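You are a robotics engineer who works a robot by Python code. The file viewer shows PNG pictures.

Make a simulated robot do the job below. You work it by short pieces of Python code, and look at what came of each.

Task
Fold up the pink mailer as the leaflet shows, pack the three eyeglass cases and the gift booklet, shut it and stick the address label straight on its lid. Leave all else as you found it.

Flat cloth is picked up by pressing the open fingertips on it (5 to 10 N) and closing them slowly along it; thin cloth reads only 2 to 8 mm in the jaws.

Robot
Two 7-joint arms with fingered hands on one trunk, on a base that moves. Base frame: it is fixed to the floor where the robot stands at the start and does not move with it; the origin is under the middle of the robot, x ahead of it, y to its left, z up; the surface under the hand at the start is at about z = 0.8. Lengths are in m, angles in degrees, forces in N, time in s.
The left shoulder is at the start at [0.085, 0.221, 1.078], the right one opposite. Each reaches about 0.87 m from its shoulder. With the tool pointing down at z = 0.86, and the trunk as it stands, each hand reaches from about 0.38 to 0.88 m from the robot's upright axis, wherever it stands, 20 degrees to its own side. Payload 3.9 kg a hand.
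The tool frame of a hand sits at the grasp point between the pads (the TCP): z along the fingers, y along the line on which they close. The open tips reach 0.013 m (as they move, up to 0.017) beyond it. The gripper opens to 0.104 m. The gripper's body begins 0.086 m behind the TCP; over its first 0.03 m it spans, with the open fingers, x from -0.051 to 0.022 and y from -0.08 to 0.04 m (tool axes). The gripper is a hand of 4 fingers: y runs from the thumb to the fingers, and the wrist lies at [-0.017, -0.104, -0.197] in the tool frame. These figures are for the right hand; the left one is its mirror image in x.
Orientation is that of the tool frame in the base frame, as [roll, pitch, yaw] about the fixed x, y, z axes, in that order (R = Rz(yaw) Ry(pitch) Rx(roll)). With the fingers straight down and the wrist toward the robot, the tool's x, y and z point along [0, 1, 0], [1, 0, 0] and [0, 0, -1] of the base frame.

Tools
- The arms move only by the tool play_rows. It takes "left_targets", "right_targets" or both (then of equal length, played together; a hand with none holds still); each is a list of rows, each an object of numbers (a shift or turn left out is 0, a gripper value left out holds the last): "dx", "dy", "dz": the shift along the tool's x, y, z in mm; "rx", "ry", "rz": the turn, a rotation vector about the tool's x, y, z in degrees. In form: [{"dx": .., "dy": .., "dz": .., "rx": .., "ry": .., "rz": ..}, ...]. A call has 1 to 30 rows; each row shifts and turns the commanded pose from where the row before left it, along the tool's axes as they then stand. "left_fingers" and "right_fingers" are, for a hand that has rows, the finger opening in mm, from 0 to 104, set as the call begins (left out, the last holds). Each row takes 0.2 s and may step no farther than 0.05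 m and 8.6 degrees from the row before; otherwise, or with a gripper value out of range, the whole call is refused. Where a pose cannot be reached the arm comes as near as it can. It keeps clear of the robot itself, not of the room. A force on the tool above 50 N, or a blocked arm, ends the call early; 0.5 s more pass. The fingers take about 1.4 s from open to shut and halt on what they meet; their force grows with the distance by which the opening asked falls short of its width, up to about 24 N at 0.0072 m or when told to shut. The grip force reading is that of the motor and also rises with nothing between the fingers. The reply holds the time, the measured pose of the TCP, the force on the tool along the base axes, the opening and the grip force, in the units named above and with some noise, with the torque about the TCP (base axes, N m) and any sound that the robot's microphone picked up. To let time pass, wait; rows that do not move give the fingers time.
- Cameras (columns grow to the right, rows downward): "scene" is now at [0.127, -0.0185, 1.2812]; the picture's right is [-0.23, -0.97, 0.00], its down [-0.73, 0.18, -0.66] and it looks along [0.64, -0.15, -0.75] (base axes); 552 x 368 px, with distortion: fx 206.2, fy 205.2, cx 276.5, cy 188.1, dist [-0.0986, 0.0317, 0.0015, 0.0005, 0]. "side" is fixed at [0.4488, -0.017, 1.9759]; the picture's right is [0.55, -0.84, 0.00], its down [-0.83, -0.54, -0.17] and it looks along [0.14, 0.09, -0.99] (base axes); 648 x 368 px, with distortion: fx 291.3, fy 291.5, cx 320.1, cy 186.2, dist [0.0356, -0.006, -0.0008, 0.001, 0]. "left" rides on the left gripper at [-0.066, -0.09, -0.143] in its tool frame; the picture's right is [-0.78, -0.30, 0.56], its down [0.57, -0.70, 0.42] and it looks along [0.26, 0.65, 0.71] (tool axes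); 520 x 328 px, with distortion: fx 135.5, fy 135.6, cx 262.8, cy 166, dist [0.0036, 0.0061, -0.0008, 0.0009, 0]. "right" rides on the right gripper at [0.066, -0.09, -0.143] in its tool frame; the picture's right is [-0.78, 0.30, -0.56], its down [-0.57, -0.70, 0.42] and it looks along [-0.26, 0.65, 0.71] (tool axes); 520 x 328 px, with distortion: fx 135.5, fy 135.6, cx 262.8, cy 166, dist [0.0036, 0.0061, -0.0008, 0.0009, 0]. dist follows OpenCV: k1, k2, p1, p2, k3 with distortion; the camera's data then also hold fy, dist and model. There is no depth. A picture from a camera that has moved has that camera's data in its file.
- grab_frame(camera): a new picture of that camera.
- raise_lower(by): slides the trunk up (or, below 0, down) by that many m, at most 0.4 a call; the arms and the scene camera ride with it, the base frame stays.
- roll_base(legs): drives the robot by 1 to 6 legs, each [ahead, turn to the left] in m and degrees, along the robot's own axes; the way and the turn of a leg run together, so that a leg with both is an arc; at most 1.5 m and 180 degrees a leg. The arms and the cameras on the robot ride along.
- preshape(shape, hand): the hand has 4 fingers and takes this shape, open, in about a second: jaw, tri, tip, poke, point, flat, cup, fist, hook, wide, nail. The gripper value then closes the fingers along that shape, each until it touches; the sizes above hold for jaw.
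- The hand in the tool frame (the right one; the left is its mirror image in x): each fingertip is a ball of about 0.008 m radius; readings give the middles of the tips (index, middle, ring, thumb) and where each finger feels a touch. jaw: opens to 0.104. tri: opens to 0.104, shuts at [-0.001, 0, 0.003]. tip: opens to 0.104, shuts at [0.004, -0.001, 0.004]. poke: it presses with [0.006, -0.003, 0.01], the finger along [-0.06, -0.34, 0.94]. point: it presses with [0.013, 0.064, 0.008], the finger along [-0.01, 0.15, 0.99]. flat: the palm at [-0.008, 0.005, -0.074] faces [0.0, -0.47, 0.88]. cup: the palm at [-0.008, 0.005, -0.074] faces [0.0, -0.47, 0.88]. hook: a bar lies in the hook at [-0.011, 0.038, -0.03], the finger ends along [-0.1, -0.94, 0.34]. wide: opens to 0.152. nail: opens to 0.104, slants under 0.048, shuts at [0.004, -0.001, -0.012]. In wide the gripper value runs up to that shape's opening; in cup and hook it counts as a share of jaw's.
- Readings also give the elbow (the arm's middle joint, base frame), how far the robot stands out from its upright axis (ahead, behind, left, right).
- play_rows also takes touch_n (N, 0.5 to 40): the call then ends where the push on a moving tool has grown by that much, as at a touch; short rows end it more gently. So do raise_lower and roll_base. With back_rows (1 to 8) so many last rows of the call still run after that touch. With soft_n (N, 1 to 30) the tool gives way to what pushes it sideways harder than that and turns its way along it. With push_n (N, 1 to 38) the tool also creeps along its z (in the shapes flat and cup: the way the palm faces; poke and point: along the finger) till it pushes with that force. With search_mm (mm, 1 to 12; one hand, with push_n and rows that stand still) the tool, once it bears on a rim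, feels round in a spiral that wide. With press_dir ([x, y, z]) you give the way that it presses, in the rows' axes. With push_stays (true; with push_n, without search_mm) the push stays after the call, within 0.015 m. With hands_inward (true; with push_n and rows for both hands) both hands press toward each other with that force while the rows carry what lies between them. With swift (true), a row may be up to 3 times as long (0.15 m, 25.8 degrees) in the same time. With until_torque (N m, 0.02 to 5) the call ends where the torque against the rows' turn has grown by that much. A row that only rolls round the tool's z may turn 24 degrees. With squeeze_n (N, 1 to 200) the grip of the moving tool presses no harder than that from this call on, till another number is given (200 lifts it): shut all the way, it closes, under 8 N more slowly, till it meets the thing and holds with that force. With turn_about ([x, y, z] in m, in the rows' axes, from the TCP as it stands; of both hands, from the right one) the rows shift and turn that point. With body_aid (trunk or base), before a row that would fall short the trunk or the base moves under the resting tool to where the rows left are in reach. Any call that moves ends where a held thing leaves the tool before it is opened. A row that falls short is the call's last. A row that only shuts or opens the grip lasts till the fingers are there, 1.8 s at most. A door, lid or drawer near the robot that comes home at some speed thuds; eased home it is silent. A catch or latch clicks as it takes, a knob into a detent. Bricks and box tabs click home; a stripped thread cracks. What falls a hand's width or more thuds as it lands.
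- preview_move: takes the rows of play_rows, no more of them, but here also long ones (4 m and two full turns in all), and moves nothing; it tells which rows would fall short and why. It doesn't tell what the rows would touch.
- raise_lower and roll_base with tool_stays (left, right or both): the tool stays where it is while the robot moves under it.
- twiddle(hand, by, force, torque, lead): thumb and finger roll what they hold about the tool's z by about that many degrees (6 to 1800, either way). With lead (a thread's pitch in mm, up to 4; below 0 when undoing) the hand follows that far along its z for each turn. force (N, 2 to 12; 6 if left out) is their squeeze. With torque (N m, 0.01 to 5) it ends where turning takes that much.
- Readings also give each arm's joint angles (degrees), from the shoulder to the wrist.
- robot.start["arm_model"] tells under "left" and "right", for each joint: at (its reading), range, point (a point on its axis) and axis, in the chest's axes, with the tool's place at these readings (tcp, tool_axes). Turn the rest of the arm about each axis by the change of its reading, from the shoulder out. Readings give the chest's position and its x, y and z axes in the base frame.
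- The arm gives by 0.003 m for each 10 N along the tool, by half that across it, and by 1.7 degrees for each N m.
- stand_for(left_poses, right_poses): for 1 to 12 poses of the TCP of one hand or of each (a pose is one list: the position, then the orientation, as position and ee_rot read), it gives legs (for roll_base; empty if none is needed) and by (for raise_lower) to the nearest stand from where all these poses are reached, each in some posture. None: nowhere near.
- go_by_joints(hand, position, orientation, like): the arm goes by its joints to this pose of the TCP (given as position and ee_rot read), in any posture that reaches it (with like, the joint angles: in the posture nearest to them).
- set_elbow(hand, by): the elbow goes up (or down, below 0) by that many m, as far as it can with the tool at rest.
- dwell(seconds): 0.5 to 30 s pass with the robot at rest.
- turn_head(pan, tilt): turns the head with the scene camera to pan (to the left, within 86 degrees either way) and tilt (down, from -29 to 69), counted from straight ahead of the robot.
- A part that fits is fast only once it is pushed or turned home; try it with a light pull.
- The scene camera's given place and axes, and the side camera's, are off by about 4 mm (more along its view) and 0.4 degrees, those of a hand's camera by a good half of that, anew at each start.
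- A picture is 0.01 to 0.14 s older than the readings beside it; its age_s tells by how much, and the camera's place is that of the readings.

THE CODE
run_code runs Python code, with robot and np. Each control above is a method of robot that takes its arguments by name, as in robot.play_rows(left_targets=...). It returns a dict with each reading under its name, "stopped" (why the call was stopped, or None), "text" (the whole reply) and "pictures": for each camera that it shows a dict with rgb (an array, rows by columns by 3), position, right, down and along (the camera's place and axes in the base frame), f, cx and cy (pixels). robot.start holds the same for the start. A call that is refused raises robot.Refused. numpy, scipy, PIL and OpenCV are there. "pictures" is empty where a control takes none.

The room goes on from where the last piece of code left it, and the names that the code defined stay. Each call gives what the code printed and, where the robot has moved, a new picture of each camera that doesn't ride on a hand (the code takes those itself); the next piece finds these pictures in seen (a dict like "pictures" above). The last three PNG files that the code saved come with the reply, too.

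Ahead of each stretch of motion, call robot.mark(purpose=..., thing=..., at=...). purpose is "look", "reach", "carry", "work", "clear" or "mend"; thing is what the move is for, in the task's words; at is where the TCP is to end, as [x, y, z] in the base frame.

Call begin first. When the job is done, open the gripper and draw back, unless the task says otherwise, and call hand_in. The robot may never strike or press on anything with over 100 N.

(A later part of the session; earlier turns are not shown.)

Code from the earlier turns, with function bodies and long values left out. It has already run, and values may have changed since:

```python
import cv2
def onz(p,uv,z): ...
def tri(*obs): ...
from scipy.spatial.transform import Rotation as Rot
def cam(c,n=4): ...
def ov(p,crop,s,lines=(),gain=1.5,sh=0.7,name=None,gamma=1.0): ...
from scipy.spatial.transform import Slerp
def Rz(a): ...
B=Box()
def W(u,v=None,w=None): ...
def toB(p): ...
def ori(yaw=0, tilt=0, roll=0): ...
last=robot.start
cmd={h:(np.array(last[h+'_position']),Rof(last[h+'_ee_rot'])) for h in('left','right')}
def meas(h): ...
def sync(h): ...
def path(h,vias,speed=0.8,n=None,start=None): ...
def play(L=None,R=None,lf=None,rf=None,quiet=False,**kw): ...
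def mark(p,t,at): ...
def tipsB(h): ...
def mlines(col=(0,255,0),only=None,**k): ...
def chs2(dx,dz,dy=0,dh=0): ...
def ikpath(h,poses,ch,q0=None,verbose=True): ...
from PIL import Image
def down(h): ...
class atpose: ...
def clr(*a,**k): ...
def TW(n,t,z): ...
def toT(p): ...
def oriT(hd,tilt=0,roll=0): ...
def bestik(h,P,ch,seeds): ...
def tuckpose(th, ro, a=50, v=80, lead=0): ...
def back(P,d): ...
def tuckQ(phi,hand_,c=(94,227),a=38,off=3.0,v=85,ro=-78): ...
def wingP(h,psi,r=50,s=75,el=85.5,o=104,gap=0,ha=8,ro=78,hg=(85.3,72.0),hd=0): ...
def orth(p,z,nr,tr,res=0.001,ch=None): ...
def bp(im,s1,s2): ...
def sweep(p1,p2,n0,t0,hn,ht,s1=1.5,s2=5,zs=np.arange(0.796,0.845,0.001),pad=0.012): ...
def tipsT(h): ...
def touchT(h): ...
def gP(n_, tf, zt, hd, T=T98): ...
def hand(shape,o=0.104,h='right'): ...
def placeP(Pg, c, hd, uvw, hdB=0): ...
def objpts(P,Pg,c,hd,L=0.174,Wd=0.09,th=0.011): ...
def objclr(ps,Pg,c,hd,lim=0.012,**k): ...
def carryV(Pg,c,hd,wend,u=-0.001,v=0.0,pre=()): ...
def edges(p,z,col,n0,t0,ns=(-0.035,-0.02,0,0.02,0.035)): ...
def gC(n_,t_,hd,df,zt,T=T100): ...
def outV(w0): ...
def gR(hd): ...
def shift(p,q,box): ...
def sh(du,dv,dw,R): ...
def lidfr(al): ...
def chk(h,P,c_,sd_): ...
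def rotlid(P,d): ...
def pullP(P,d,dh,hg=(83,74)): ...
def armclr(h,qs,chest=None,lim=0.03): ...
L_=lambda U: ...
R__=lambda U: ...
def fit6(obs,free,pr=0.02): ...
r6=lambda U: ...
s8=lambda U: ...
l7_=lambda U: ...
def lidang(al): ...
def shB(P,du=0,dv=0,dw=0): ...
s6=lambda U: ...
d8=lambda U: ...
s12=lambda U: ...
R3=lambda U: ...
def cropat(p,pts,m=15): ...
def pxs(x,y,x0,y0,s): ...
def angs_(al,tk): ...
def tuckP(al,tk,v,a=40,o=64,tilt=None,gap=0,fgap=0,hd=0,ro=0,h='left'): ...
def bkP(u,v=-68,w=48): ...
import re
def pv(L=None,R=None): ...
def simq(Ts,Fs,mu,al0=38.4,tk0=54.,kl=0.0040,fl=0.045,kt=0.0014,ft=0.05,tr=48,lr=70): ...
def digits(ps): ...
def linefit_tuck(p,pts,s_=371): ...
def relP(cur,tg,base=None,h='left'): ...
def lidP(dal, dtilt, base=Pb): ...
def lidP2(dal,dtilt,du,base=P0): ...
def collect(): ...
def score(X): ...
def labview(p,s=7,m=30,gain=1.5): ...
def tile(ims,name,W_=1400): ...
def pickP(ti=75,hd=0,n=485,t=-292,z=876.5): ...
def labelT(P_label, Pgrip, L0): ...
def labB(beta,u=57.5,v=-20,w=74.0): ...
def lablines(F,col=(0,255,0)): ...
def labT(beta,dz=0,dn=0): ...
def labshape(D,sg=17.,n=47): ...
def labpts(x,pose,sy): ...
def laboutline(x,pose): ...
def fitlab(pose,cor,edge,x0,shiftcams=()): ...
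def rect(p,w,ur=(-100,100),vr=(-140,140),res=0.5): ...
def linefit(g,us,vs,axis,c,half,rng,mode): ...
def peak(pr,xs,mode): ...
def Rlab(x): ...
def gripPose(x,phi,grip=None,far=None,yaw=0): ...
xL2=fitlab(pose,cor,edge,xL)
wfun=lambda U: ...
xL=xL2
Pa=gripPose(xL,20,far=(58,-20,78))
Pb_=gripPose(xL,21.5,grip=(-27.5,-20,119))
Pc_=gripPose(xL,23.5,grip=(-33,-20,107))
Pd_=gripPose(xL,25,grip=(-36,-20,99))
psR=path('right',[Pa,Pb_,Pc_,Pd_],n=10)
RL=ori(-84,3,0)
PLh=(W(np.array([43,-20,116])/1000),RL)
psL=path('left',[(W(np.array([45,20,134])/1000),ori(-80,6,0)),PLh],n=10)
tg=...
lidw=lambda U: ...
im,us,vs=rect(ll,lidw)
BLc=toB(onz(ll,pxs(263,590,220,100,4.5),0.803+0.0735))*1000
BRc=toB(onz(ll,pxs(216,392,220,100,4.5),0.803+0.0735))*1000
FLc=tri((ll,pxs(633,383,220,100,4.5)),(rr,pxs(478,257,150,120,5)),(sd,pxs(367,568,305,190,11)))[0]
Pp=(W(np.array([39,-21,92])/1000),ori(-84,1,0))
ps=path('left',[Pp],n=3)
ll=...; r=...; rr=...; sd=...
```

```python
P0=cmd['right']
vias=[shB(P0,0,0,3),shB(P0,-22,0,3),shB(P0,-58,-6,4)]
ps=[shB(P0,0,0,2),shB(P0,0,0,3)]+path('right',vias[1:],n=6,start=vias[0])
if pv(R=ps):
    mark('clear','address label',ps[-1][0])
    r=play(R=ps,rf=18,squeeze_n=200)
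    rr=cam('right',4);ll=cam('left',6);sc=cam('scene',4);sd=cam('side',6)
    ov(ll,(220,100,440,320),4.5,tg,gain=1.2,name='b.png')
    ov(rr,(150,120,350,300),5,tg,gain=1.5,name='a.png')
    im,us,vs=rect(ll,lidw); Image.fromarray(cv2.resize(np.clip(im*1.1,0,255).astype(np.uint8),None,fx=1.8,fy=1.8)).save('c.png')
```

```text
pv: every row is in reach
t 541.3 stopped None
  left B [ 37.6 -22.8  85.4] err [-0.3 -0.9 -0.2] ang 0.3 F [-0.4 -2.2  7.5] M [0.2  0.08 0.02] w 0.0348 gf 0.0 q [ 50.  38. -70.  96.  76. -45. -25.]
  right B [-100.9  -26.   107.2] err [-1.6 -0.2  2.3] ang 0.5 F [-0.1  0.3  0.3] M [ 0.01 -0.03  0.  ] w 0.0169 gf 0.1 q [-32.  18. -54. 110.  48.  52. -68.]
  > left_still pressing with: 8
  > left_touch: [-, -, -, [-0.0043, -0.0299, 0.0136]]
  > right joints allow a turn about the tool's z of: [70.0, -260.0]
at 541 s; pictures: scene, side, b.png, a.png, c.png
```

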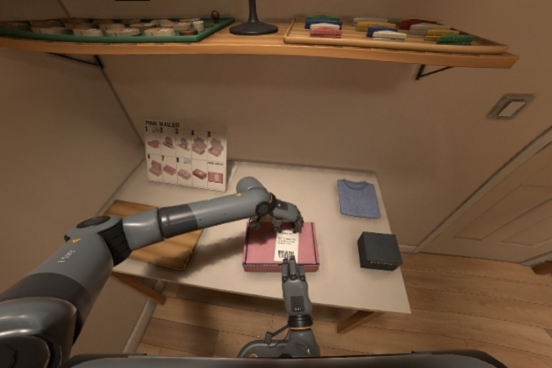

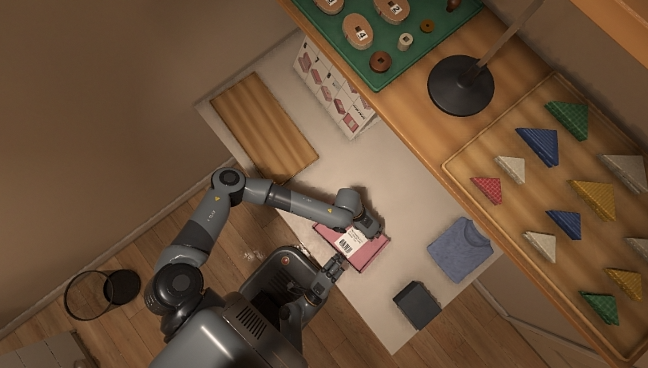

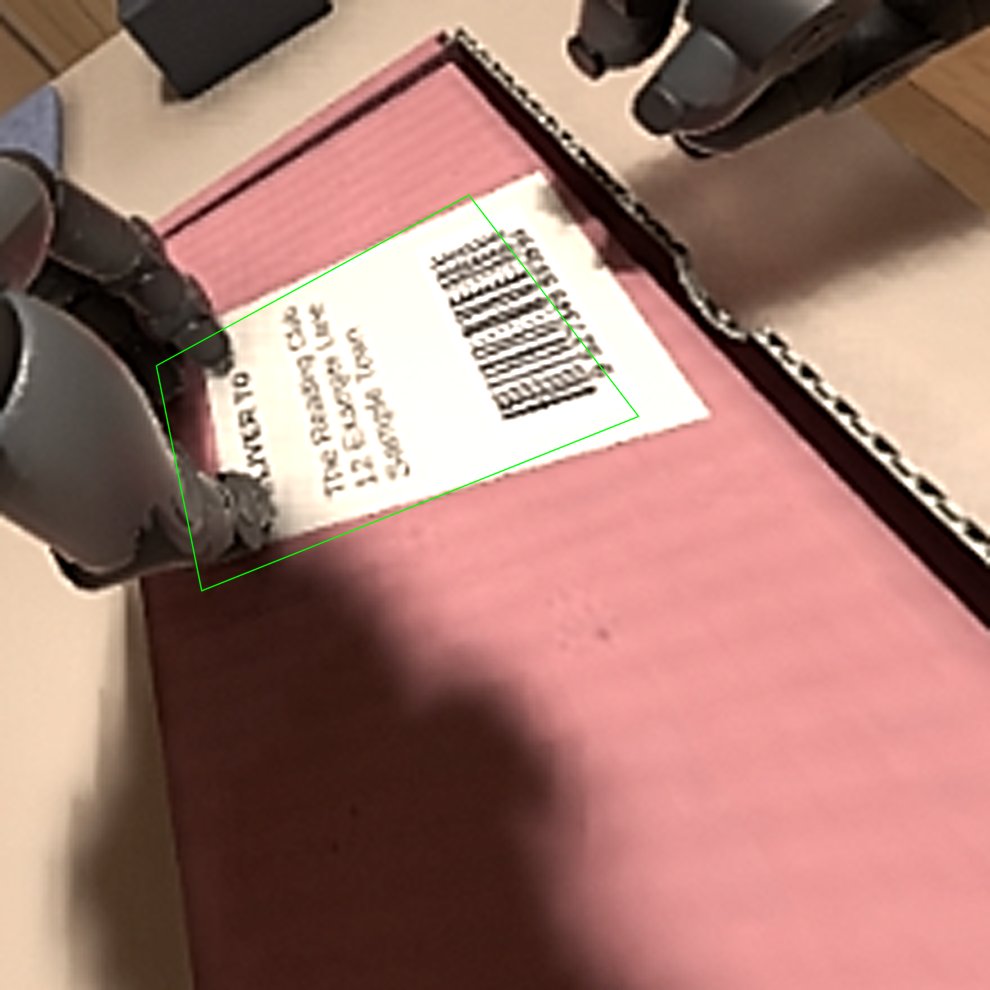

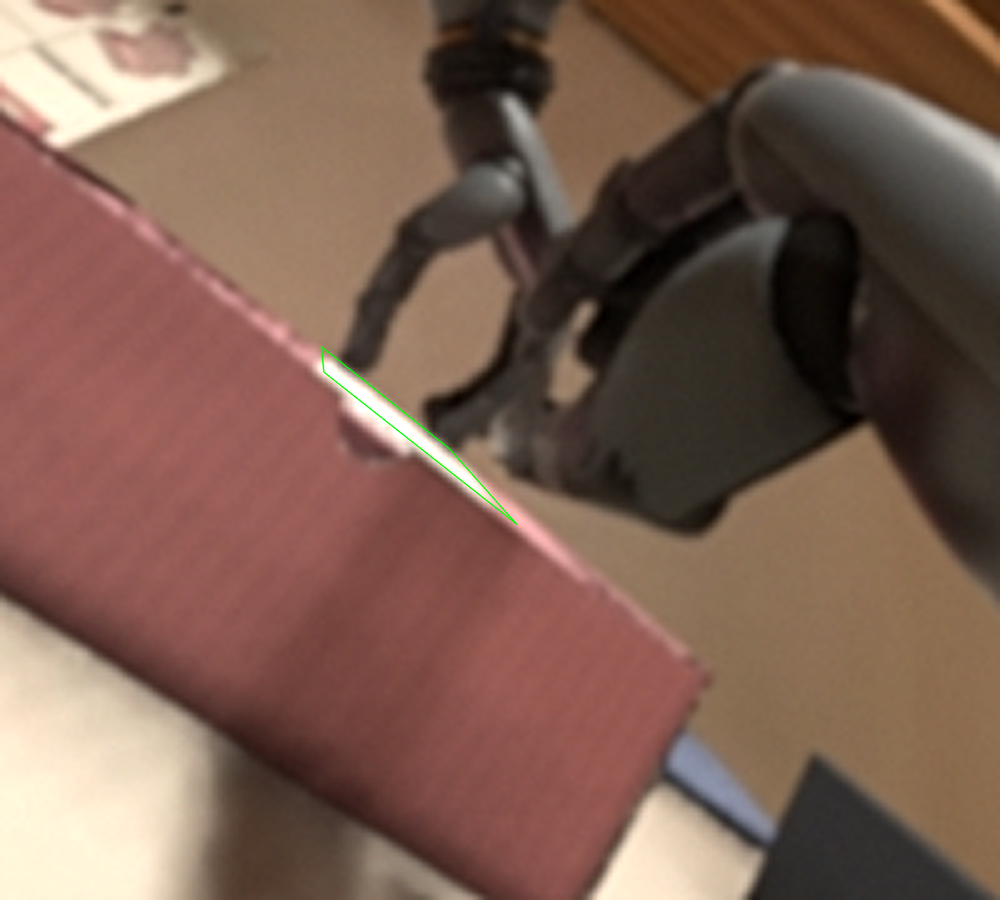

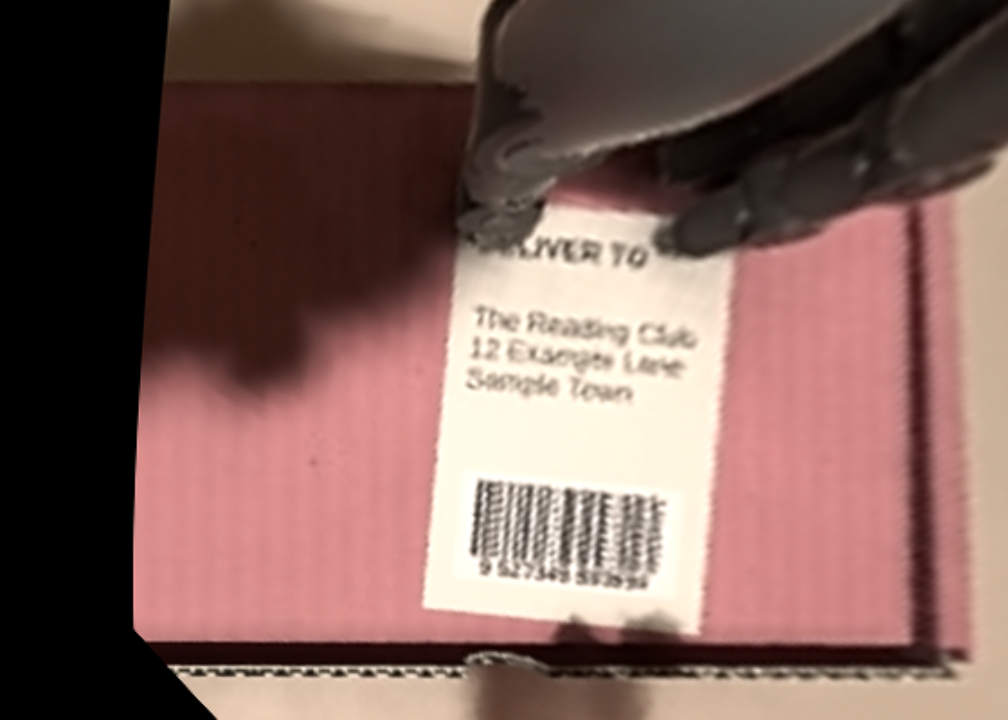

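```python
def labmeas(p,nm,ur=(-60,20),vl=18,vr=-58,uf=-72,half=9):
    im,us,vs=rect(p,lidw); g=im[...,1]
    L_e=linefit(g,us,vs,'v',vl,half,ur,'down'); R_e=linefit(g,us,vs,'v',vr,half,ur,'up')
    im2=rect(p,72.5)[0].sum(2)
    print(nm,'left edge',L_e,'right edge',R_e,'| Rgap',linefit(im2,us,vs,'v',-113,7,(-65,20),'dark'),'Lgap',linefit(im2,us,vs,'v',114,7,(-70,-30),'dark'),'front',linefit(im2,us,vs,'u',-81,6,(30,100),'dark'))
    return im
ims=[labmeas(p,nm) for p,nm in((ll,'left'),(sd,'side'),(sc,'scene'))]
tile([np.clip(i*1.1,0,255).astype(np.uint8) for i in ims],'a.png',1200)
for nm,q in (('FL',(710,415)),('FR',(541,172))): print(nm,np.round(toB(onz(ll,pxs(*q,220,100,4.5),0.803+0.0687))*1000,1))
print(r['text'])
```

```text
code334:24: RuntimeWarning: invalid value encountered in scalar divide
  y=np.clip(y-0.6*y.max(),0,None); return float((y*xs).sum()/y.sum())
left left edge (-5.61, 18.2, 0.1) right edge (-5.27, -59.0, 0.15) | Rgap (-1.19, -112.8, 0.09) Lgap (nan, nan, nan) front (0.65, -80.4, 0.5)
side left edge (-5.94, 17.4, 0.45) right edge (-5.54, -59.1, 0.12) | Rgap (-0.42, -114.0, 0.14) Lgap (-9.66, 111.5, 0.88) front (0.16, -82.1, 0.27)
scene left edge (-5.37, 18.3, 0.43) right edge (-5.94, -59.0, 0.27) | Rgap (-0.44, -114.2, 0.17) Lgap (-0.64, 114.6, 0.15) front (0.59, -81.2, 0.39)
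FL [-68.6  22.9  68.7]
FR [-76.1 -52.8  68.7]
t: 541.3
left_position: [0.5607, -0.1358, 0.8884]
left_ee_rot: [178.8, 1.0, -4.1]
left_force: [-0.8, -2.1, 7.5]
left_still pressing with: 8
left_moment: [0.21, 0.04, 0.02]
left_grip_width: 0.0348
left_gripper_force: 0.0
left_shape: wide
left_fingertips: [[-0.0087, 0.0254, 0.0037], [0.0105, 0.025, 0.0043], [0.0317, 0.0254, 0.0001], [0.0, -0.0258, 0.0027]]
left_touch: [-, -, -, [-0.0043, -0.0299, 0.0136]]
left_joint angles: [49.5, 37.8, -70.1, 96.5, 76.2, -45.2, -25.4]
left_elbow: [0.4292, 0.2734, 1.17]
right_position: [0.4238, -0.1148, 0.9102]
right_ee_rot: [114.2, 6.9, 81.7]
right_force: [0.0, 0.3, 0.3]
right_moment: [0.0, -0.03, 0.0]
right_grip_width: 0.0169
right_gripper_force: 0.1
right_shape: tri
right_fingertips: [[0.0074, 0.015, 0.0043], [-0.0115, 0.0167, 0.0038], [-0.0302, -0.0065, -0.0541], [-0.0002, -0.0177, 0.0034]]
right_joint angles: [-32.2, 17.7, -53.5, 109.9, 47.7, 52.0, -67.9]
right_elbow: [-0.0553, -0.2773, 1.0613]
right joints allow a turn about the tool's z of: [70.0, -260.0]
trunk travel left (down, up): [-0.76, 0.18]
robot x, y, heading: [0.0707, -0.0191, -9.6]
stands out: [0.562, 0.24, 0.41, 0.347]
chest position: [0.069, -0.0162, 1.3061]
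chest axes: [[0.986, -0.1667, 0.0009], [0.1667, 0.986, 0.0003], [-0.0009, -0.0002, 1.0]]
head pan, tilt: [0.0, 47.9]
at 541 s; pictures: a.png
```

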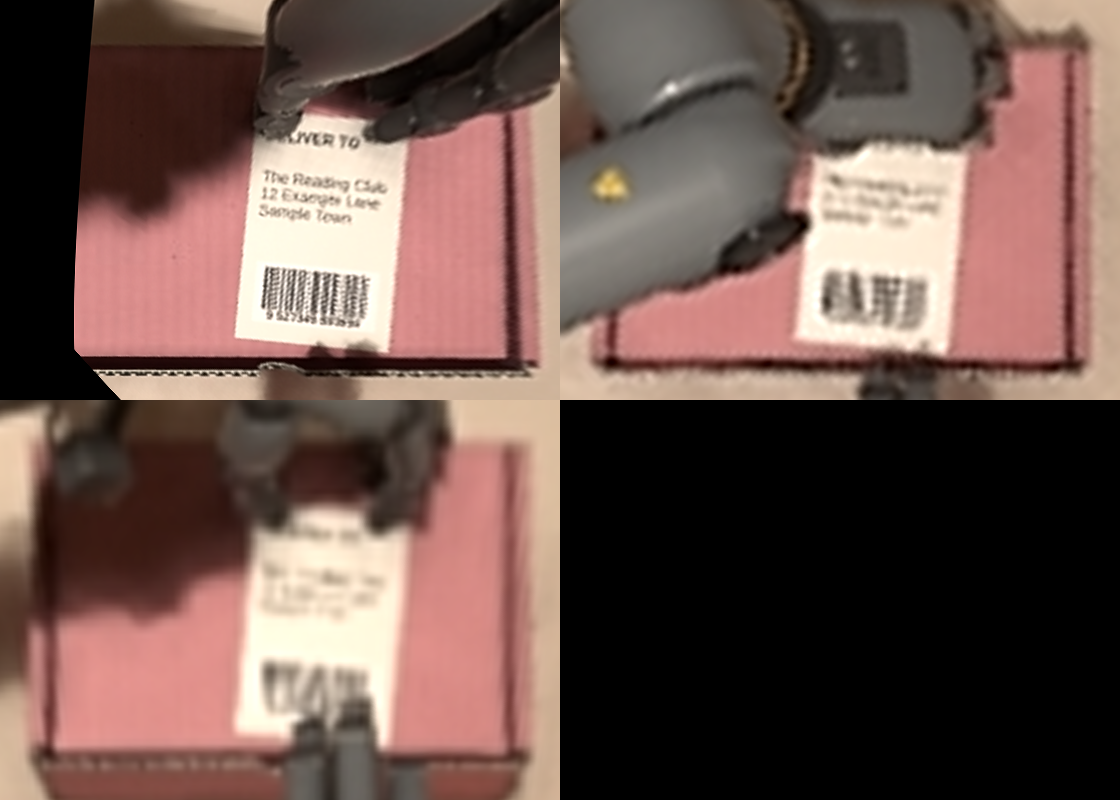

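```python
NT=np.array([-0.0043,-0.030,0.0133])
RLn=ori(-84,6,0)
def nailP(u,v,w,R=None): 
    R=RLn if R is None else R
    return (W(np.array([u,v,w],float)/1000)-R@NT,R)
P0=cmd['left']; print('nail now',np.round(toB(meas('left')[0]+meas('left')[1]@NT)*1000,1))
V1=shB(P0,0,1,12); V2=nailP(-25,24,84); V3=nailP(-52,28.5,76)
psL=path('left',[V1,V2,V3],speed=0.5); print(len(psL))
clr('left',psL+[nailP(-52,14,69)],'jaw',0.035,lim=0.02,other=('right','tri',0.017,cmd['right']),angs=dict(lid=91.5),skip=('lid',))
o=ikpath('left',psL,chs2(0,0),verbose=False); print(np.round(o[-1][0]),max(e for q,e in o))
pv(L=psL)
```

```text
nail now [30.   6.3 71.6]
6
    left ('ring', 'Bk') [(0, 17)]
    left ('index', 'hand') [(4, 14), (5, 7), (6, 9)]
    left ('palm', 'hand') [(6, 15)]
[ 25.  42. -56. 116.  61. -51. -25.] 4.8226503853650746e-05
  pv: every row is in reach
at 541 s; pictures: scene, side
```

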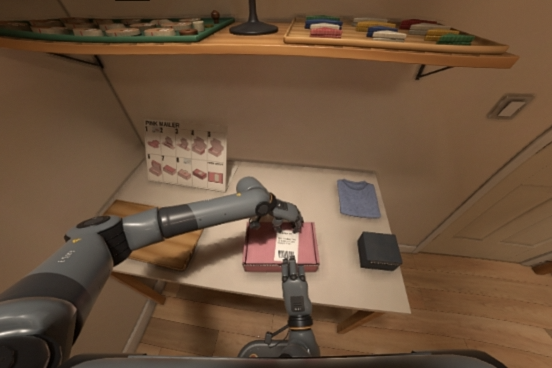

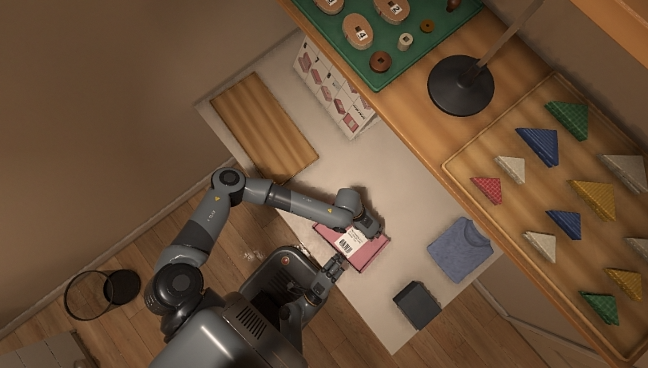

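```python
mark('mend','address label',psL[-1][0])
r=play(L=psL,quiet=True); print(r['stopped'],np.round(toB(meas('left')[0]+meas('left')[1]@NT)*1000,1),np.round(last['left_force'],1))
sync('left')
p,R=cmd['left']; Pn=(nailP(-52,28.5,75,R)[0],R)
r=play(L=[shB(Pn,0,0,-2*k) for k in range(0,6)],touch_n=2.5)
print('nail',np.round(toB(meas('left')[0]+meas('left')[1]@NT)*1000,1)); print(np.round(tipsB('left'),1))
rr=cam('right',4);ll=cam('left',6);sc=cam('scene',4);sd=cam('side',6)
ov(ll,(180,130,400,320),5,tg,gain=1.2,name='b.png')
ov(rr,(190,160,320,280),8,[],gain=1.3,name='a.png')
im,us,vs=rect(ll,lidw); Image.fromarray(cv2.resize(np.clip(im*1.1,0,255).astype(np.uint8),None,fx=1.8,fy=1.8)).save('c.png')
```

```text
None [-54.   29.9  71.9] [-0.1 -1.1  0.6]
t 544.7 stopped stopped in row 6 (left hand): the force on the tool changed by as much as was asked; the commanded pose now lies on the row's line, as far along as the tool got
  left B [-42.6   0.4  83.8] err [ 2.1 -0.2  2.5] ang 0.1 F [0.1 1.2 0.8] M [ 0.03 -0.    0.03] w 0.035 gf 0.2 q [ 38.  49. -70. 116.  65. -39. -19.]
  right B [-98.8 -25.  107.5] err [0.5 0.9 2.6] ang 0.5 F [-0.4  0.5 -0.5] M [-0.04 -0.01  0.04] w 0.0169 gf 0.0 q [-32.  18. -54. 110.  48.  52. -68.]
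  > left joints allow a turn about the tool's z of: [190.0, -130.0]
  > stopped in row 6 (left hand): the force on the tool changed by as much as was asked; the commanded pose now lies on the row's line, as far along as the tool got
nail [-49.9  28.3  67.6]
[[-48.6 -26.   82.7]
 [-29.5 -23.6  82. ]
 [ -8.4 -21.4  86. ]
 [-45.8  26.6  78.1]]
at 545 s; pictures: scene, side, b.png, a.png, c.png
```

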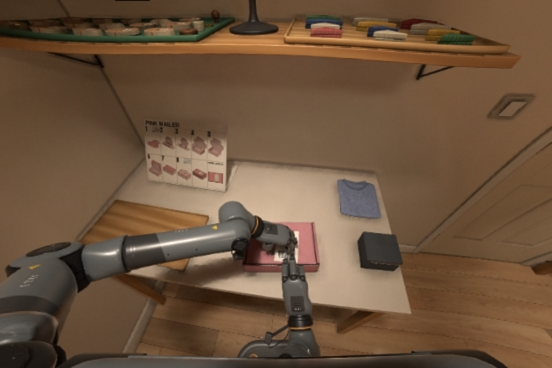

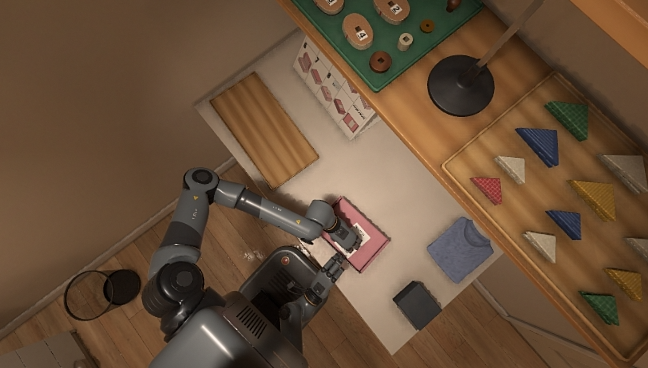

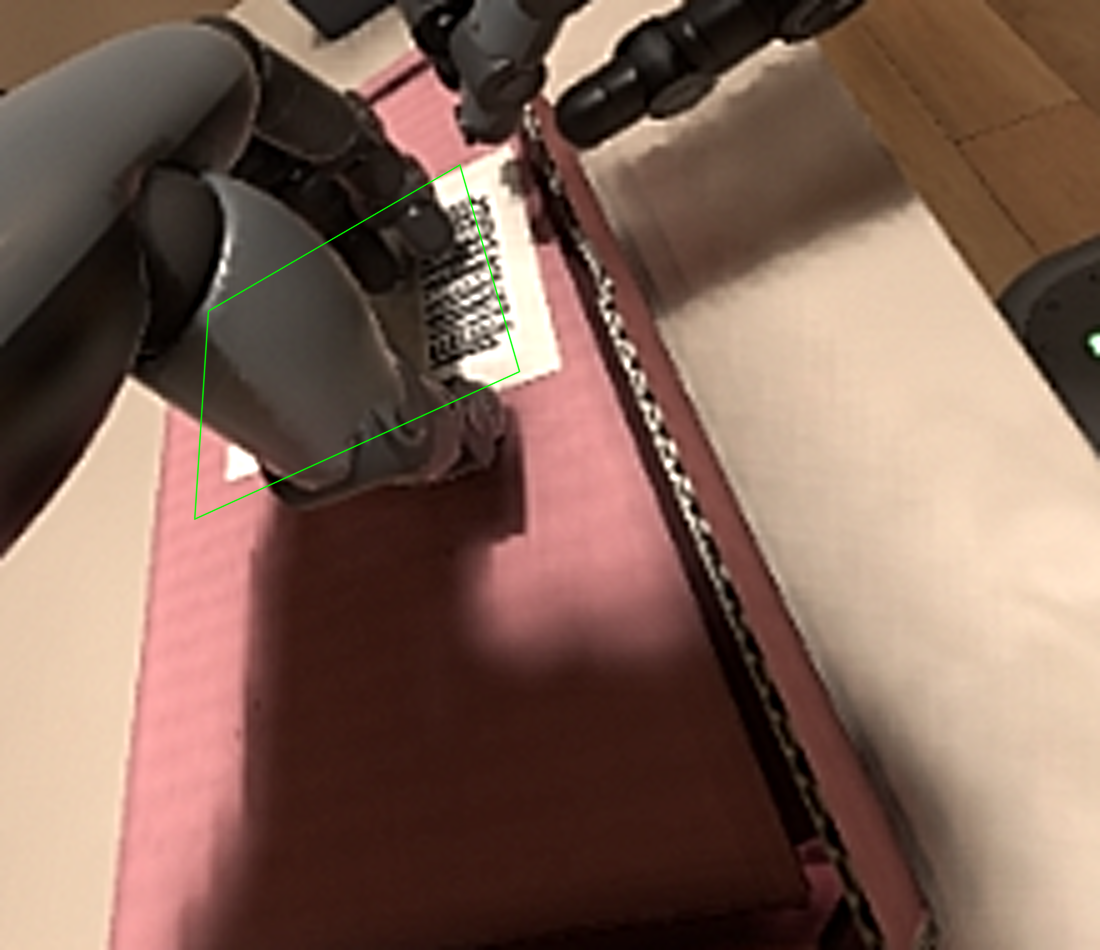

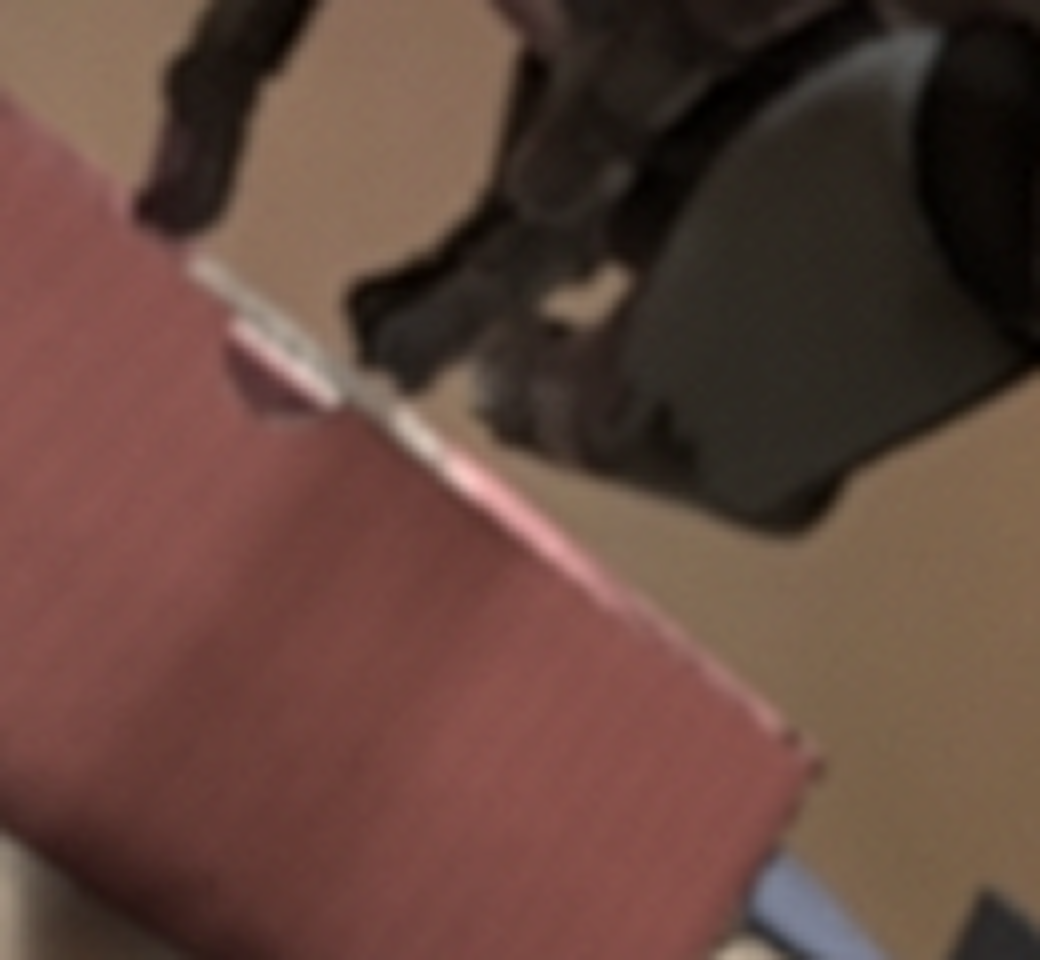

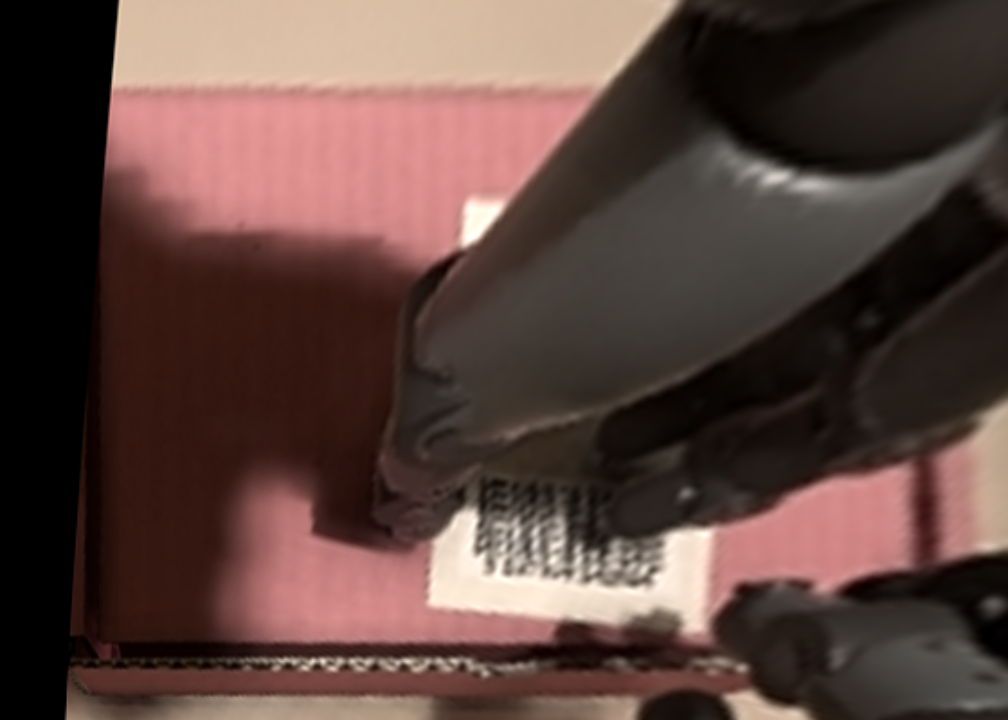

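```python
ll_b=ll
P0=cmd['left']
ps=[P0]+[shB(P0,0,-2*k,0) for k in range(1,8)]+[shB(P0,0,-14,0)]
mark('mend','address label',ps[-1][0])
r=play(L=ps,push_n=3,press_dir=down('left')); sync('left')
print('nail',np.round(toB(meas('left')[0]+meas('left')[1]@NT)*1000,1))
rr=cam('right',4);ll=cam('left',6);sc=cam('scene',4);sd=cam('side',6)
ov(ll,(180,130,400,320),5,tg,gain=1.2,name='b.png')
ov(rr,(190,160,320,280),8,[],gain=1.3,name='a.png')
im,us,vs=rect(ll,lidw); Image.fromarray(cv2.resize(np.clip(im*1.1,0,255).astype(np.uint8),None,fx=1.8,fy=1.8)).save('c.png')
for p in (ll_b,ll):
    im,us,vs=rect(p,lidw); print('near edge',linefit(im[...,1],us,vs,'u',-70,7,(-10,18),'up'),'front gap',linefit(rect(p,72.5)[0].sum(2),us,vs,'u',-81,6,(20,100),'dark'))
```

```text
t 546.8 stopped None
  left B [-42.7 -11.2  84.5] err [-0.1  2.3  0.7] ang 0.0 F [-0.4  1.5  3.7] M [0.14 0.01 0.01] w 0.0354 gf 0.0 q [ 39.  47. -71. 115.  63. -40. -17.]
  right B [-99.2 -24.7 107.6] err [0.1 1.1 2.7] ang 0.5 F [-0.1  0.4  0.5] M [-0.01 -0.02 -0.01] w 0.0169 gf 0.0 q [-32.  18. -54. 110.  48.  52. -68.]
  > left_touch: [-, -, -, [-0.0044, -0.0305, 0.013]]
  > left joints allow a turn about the tool's z of: [190.0, -130.0]
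nail [-50.   16.6  68.3]
near edge (-5.43, -69.8, 0.12) front gap (-0.06, -81.6, 0.26)
near edge (-5.54, -69.0, 0.08) front gap (0.23, -81.5, 0.13)
at 547 s; pictures: scene, side, b.png, a.png, c.png
```

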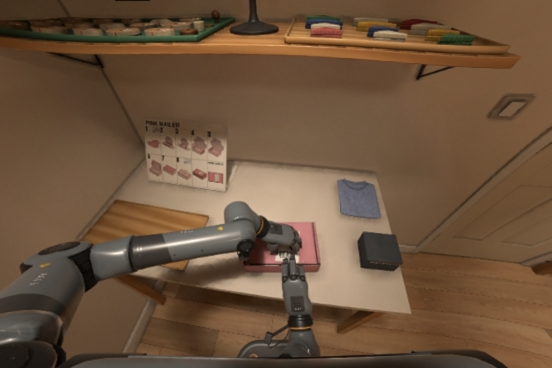

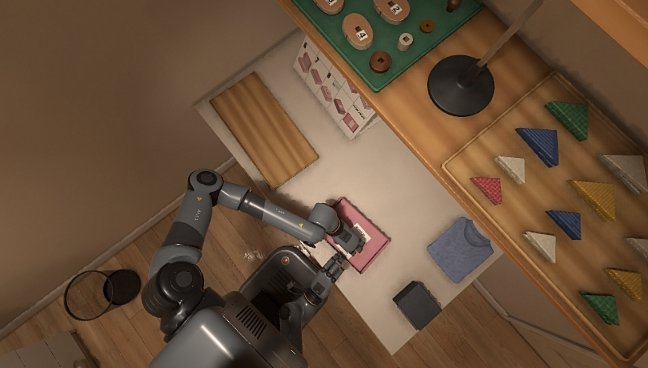

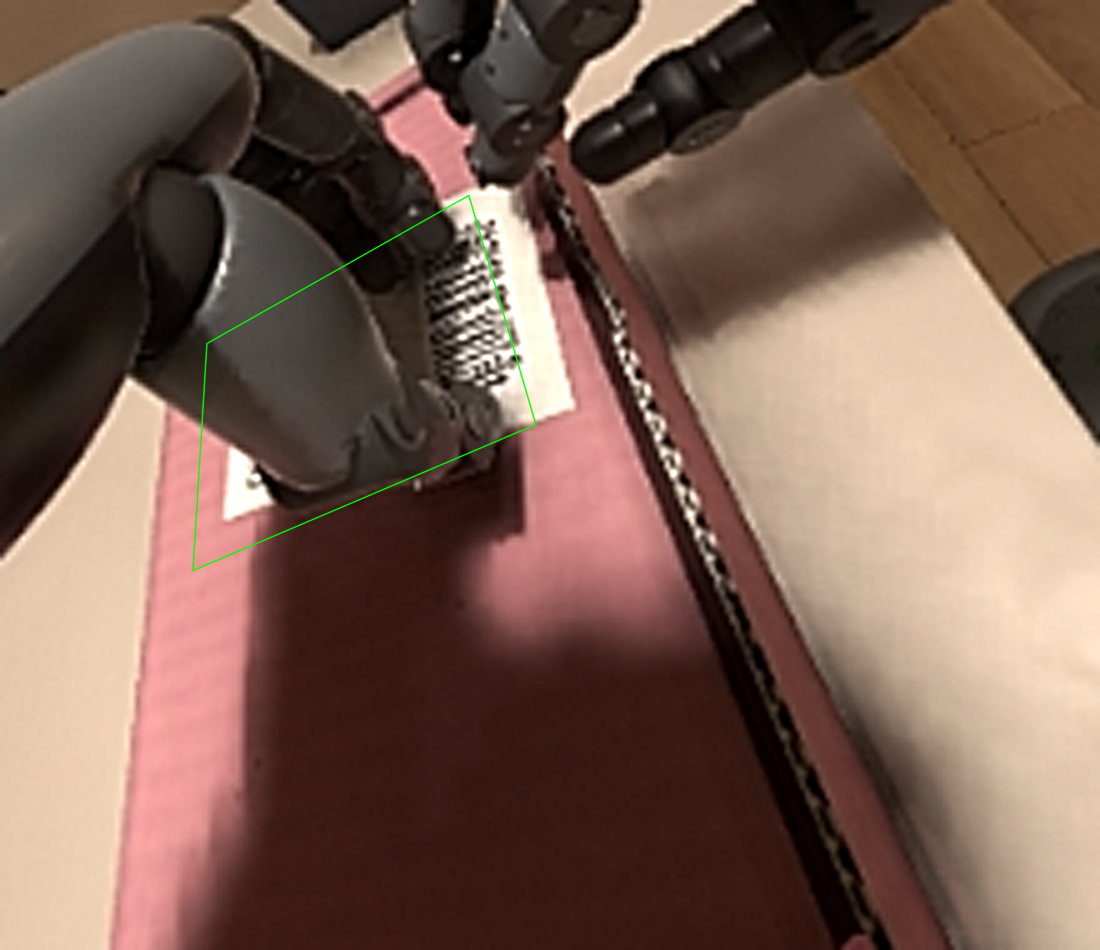

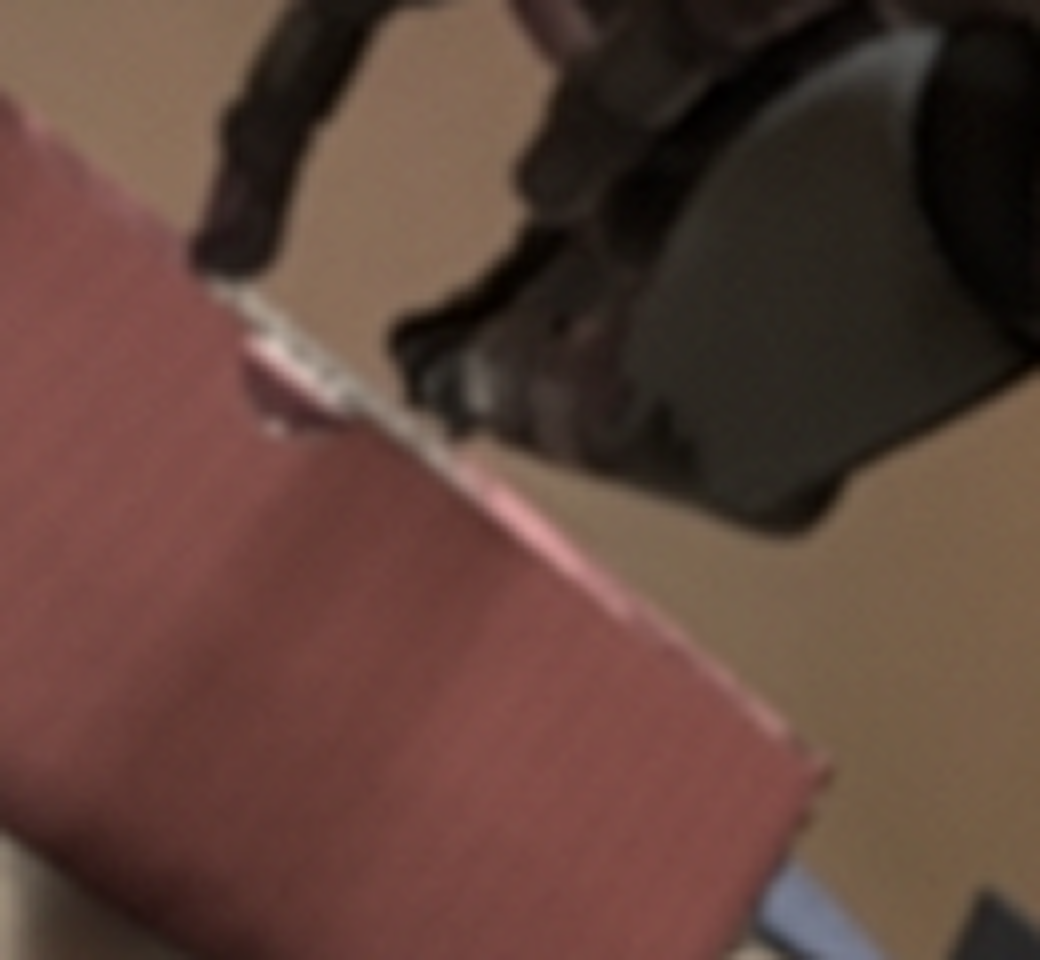

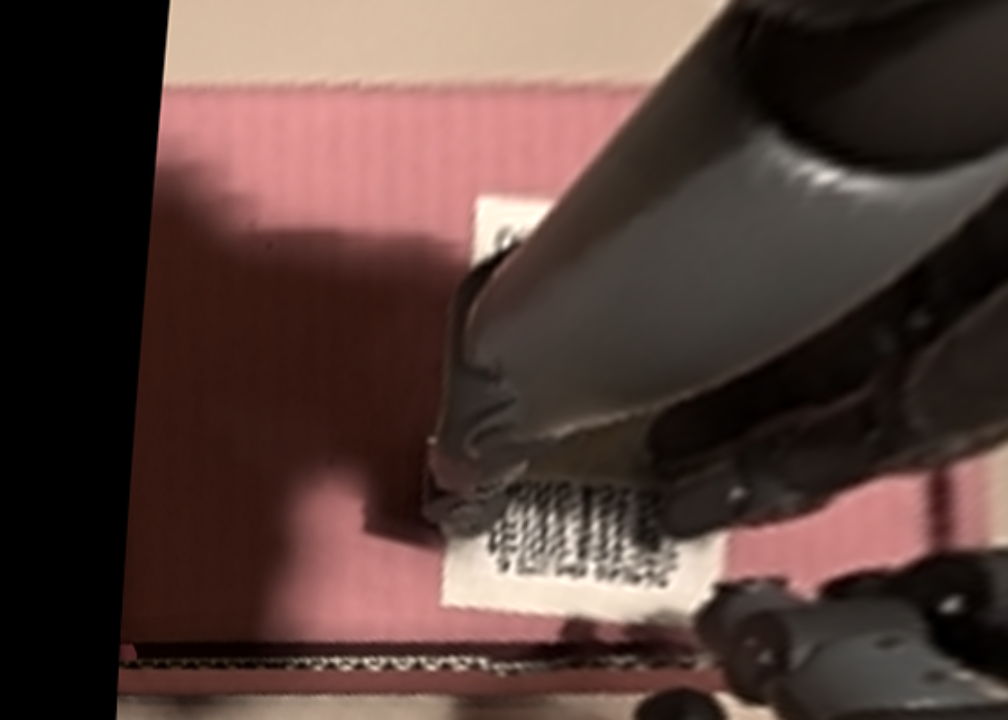

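```python
for nm,p in (('side',sd),('scene',sc)):
    im,us,vs=rect(p,72.5); g=im.sum(2)
    print(nm,'Rgap',linefit(g,us,vs,'v',-117,7,(-65,65),'dark'),'back',linefit(im[...,0],us,vs,'u',79,7,(-100,0),'down'),'front',linefit(g,us,vs,'u',-81,7,(-105,-60),'dark'))
B.c=B.c+Rz(B.yaw)@np.array([0,-4.0,0])/1000
print(np.round(tipsB('left'),1))
for hd,ti in ((35,48),(45,45),(25,50)):
    Rr=ori(hd,ti,0); tipc=np.array([0.007,0.008,0.004])
    Pbr=(W(np.array([-42,-135,47])/1000)-Rr@tipc,Rr)
    print(hd,ti,chk('right',Pbr,chs2(0,0),[last['right_joint angles']]))
    clr('right',[Pbr],'tri',0.0,lim=0.012,angs=dict(lid=91.5),other=('left','jaw',0.035,cmd['left']))
```

```text
side Rgap (-0.09, -116.8, 0.11) back (0.11, 75.7, 0.22) front (-0.49, -82.7, 0.29)
scene Rgap (-0.1, -117.1, 0.32) back (nan, nan, nan) front (0.87, -81.4, 0.55)
[[-48.7 -33.7  83.4]
 [-29.6 -31.3  82.7]
 [ -8.5 -29.1  86.7]
 [-45.6  20.4  78.9]]
35 48 ([-6, 61, -57, 111, 65, 35, -30], 0.0)
    right ('index', 'eFR') [(0, 7)]
    right ('index', 'sR') [(0, 4)]
    right ('index', 's1R') [(0, 6)]
45 45 ([-4, 63, -57, 107, 47, 31, -11], 0.0)
    right ('index', 'eFR') [(0, 7)]
    right ('index', 'sR') [(0, 4)]
    right ('index', 's1R') [(0, 6)]
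25 50 ([-9, 58, -56, 113, 78, 41, -44], 0.0)
    right ('index', 'eFR') [(0, 6)]
    right ('index', 'sR') [(0, 4)]
    right ('index', 's1R') [(0, 5)]
at 547 s; pictures: none, as the robot has not moved
```

```python
Rr=ori(35,48,0); tipc=np.array([0.007,0.008,0.004])
def brP(u,v,w): return (W(np.array([u,v,w],float)/1000)-Rr@tipc,Rr)
P0=cmd['right']; sl=Slerp([0,1],Rot.from_matrix([P0[1],Rr]))
V1=(W(np.array([-106,-95,110])/1000),sl(0.3).as_matrix())
V2=(W(np.array([-84,-156,88])/1000),sl(0.75).as_matrix())
psR=path('right',[V1,V2,brP(-48,-148,52),brP(-44,-135,48)],speed=0.65); print(len(psR))
s=clr('right',psR,'tri',0.017,lim=0.010,angs=dict(lid=91.5),other=('left','jaw',0.035,cmd['left']))
if pv(R=psR) and not re.search(r', -[2-9]',s):
    mark('mend','right wall of the mailer, to steady it',psR[-1][0])
    r=play(R=psR+[psR[-1]],rf=0,squeeze_n=8)
    print(np.round(tipsB('right'),1)); print('nail',np.round(toB(meas('left')[0]+meas('left')[1]@NT)*1000,1))
    rr=cam('right',4);ll=cam('left',6);sc=cam('scene',4);sd=cam('side',6)
    ov(rr,(100,100,350,300),4,mlines(only=['sR','F']),gain=1.3,name='a.png')
    im,us,vs=rect(ll,lidw); Image.fromarray(cv2.resize(np.clip(im*1.1,0,255).astype(np.uint8),None,fx=1.8,fy=1.8)).save('c.png')
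```

```text
8
    right ('index', 'eFR') [(7, 3)]
    right ('index', 'sR') [(7, 0)]
    right ('index', 's1R') [(7, 1)]
    right ('index', 's2R') [(7, 9)]
  pv: every row is in reach
t 549.6 stopped None
  left B [-42.1  -8.5  85.3] err [ 0.5 -1.2  0.8] ang 0.1 F [-0.1 -0.8  3.3] M [0.1  0.03 0.02] w 0.0354 gf 0.1 q [ 39.  47. -71. 115.  63. -40. -17.]
  right B [ -48.7 -144.9   46.8] err [-1.9  0.6  2.1] ang 0.6 F [ 0.2  0.  -0.5] M [-0.05  0.02 -0.01] w 0.0 gf 7.7 q [-15.  55. -48. 110.  53.  30. -23.]
  > left_touch: [-, -, -, [-0.005, -0.0303, 0.0118]]
  > right joints allow a turn about the tool's z of: [40.0, -160.0]
[[ -47.9 -135.8   46.8]
 [ -39.  -151.4   47.1]
 [ -72.9 -198.5   86.5]
 [ -50.3 -146.3   41.1]]
nail [-49.5  19.4  69. ]
at 550 s; pictures: scene, side, a.png, c.png
```

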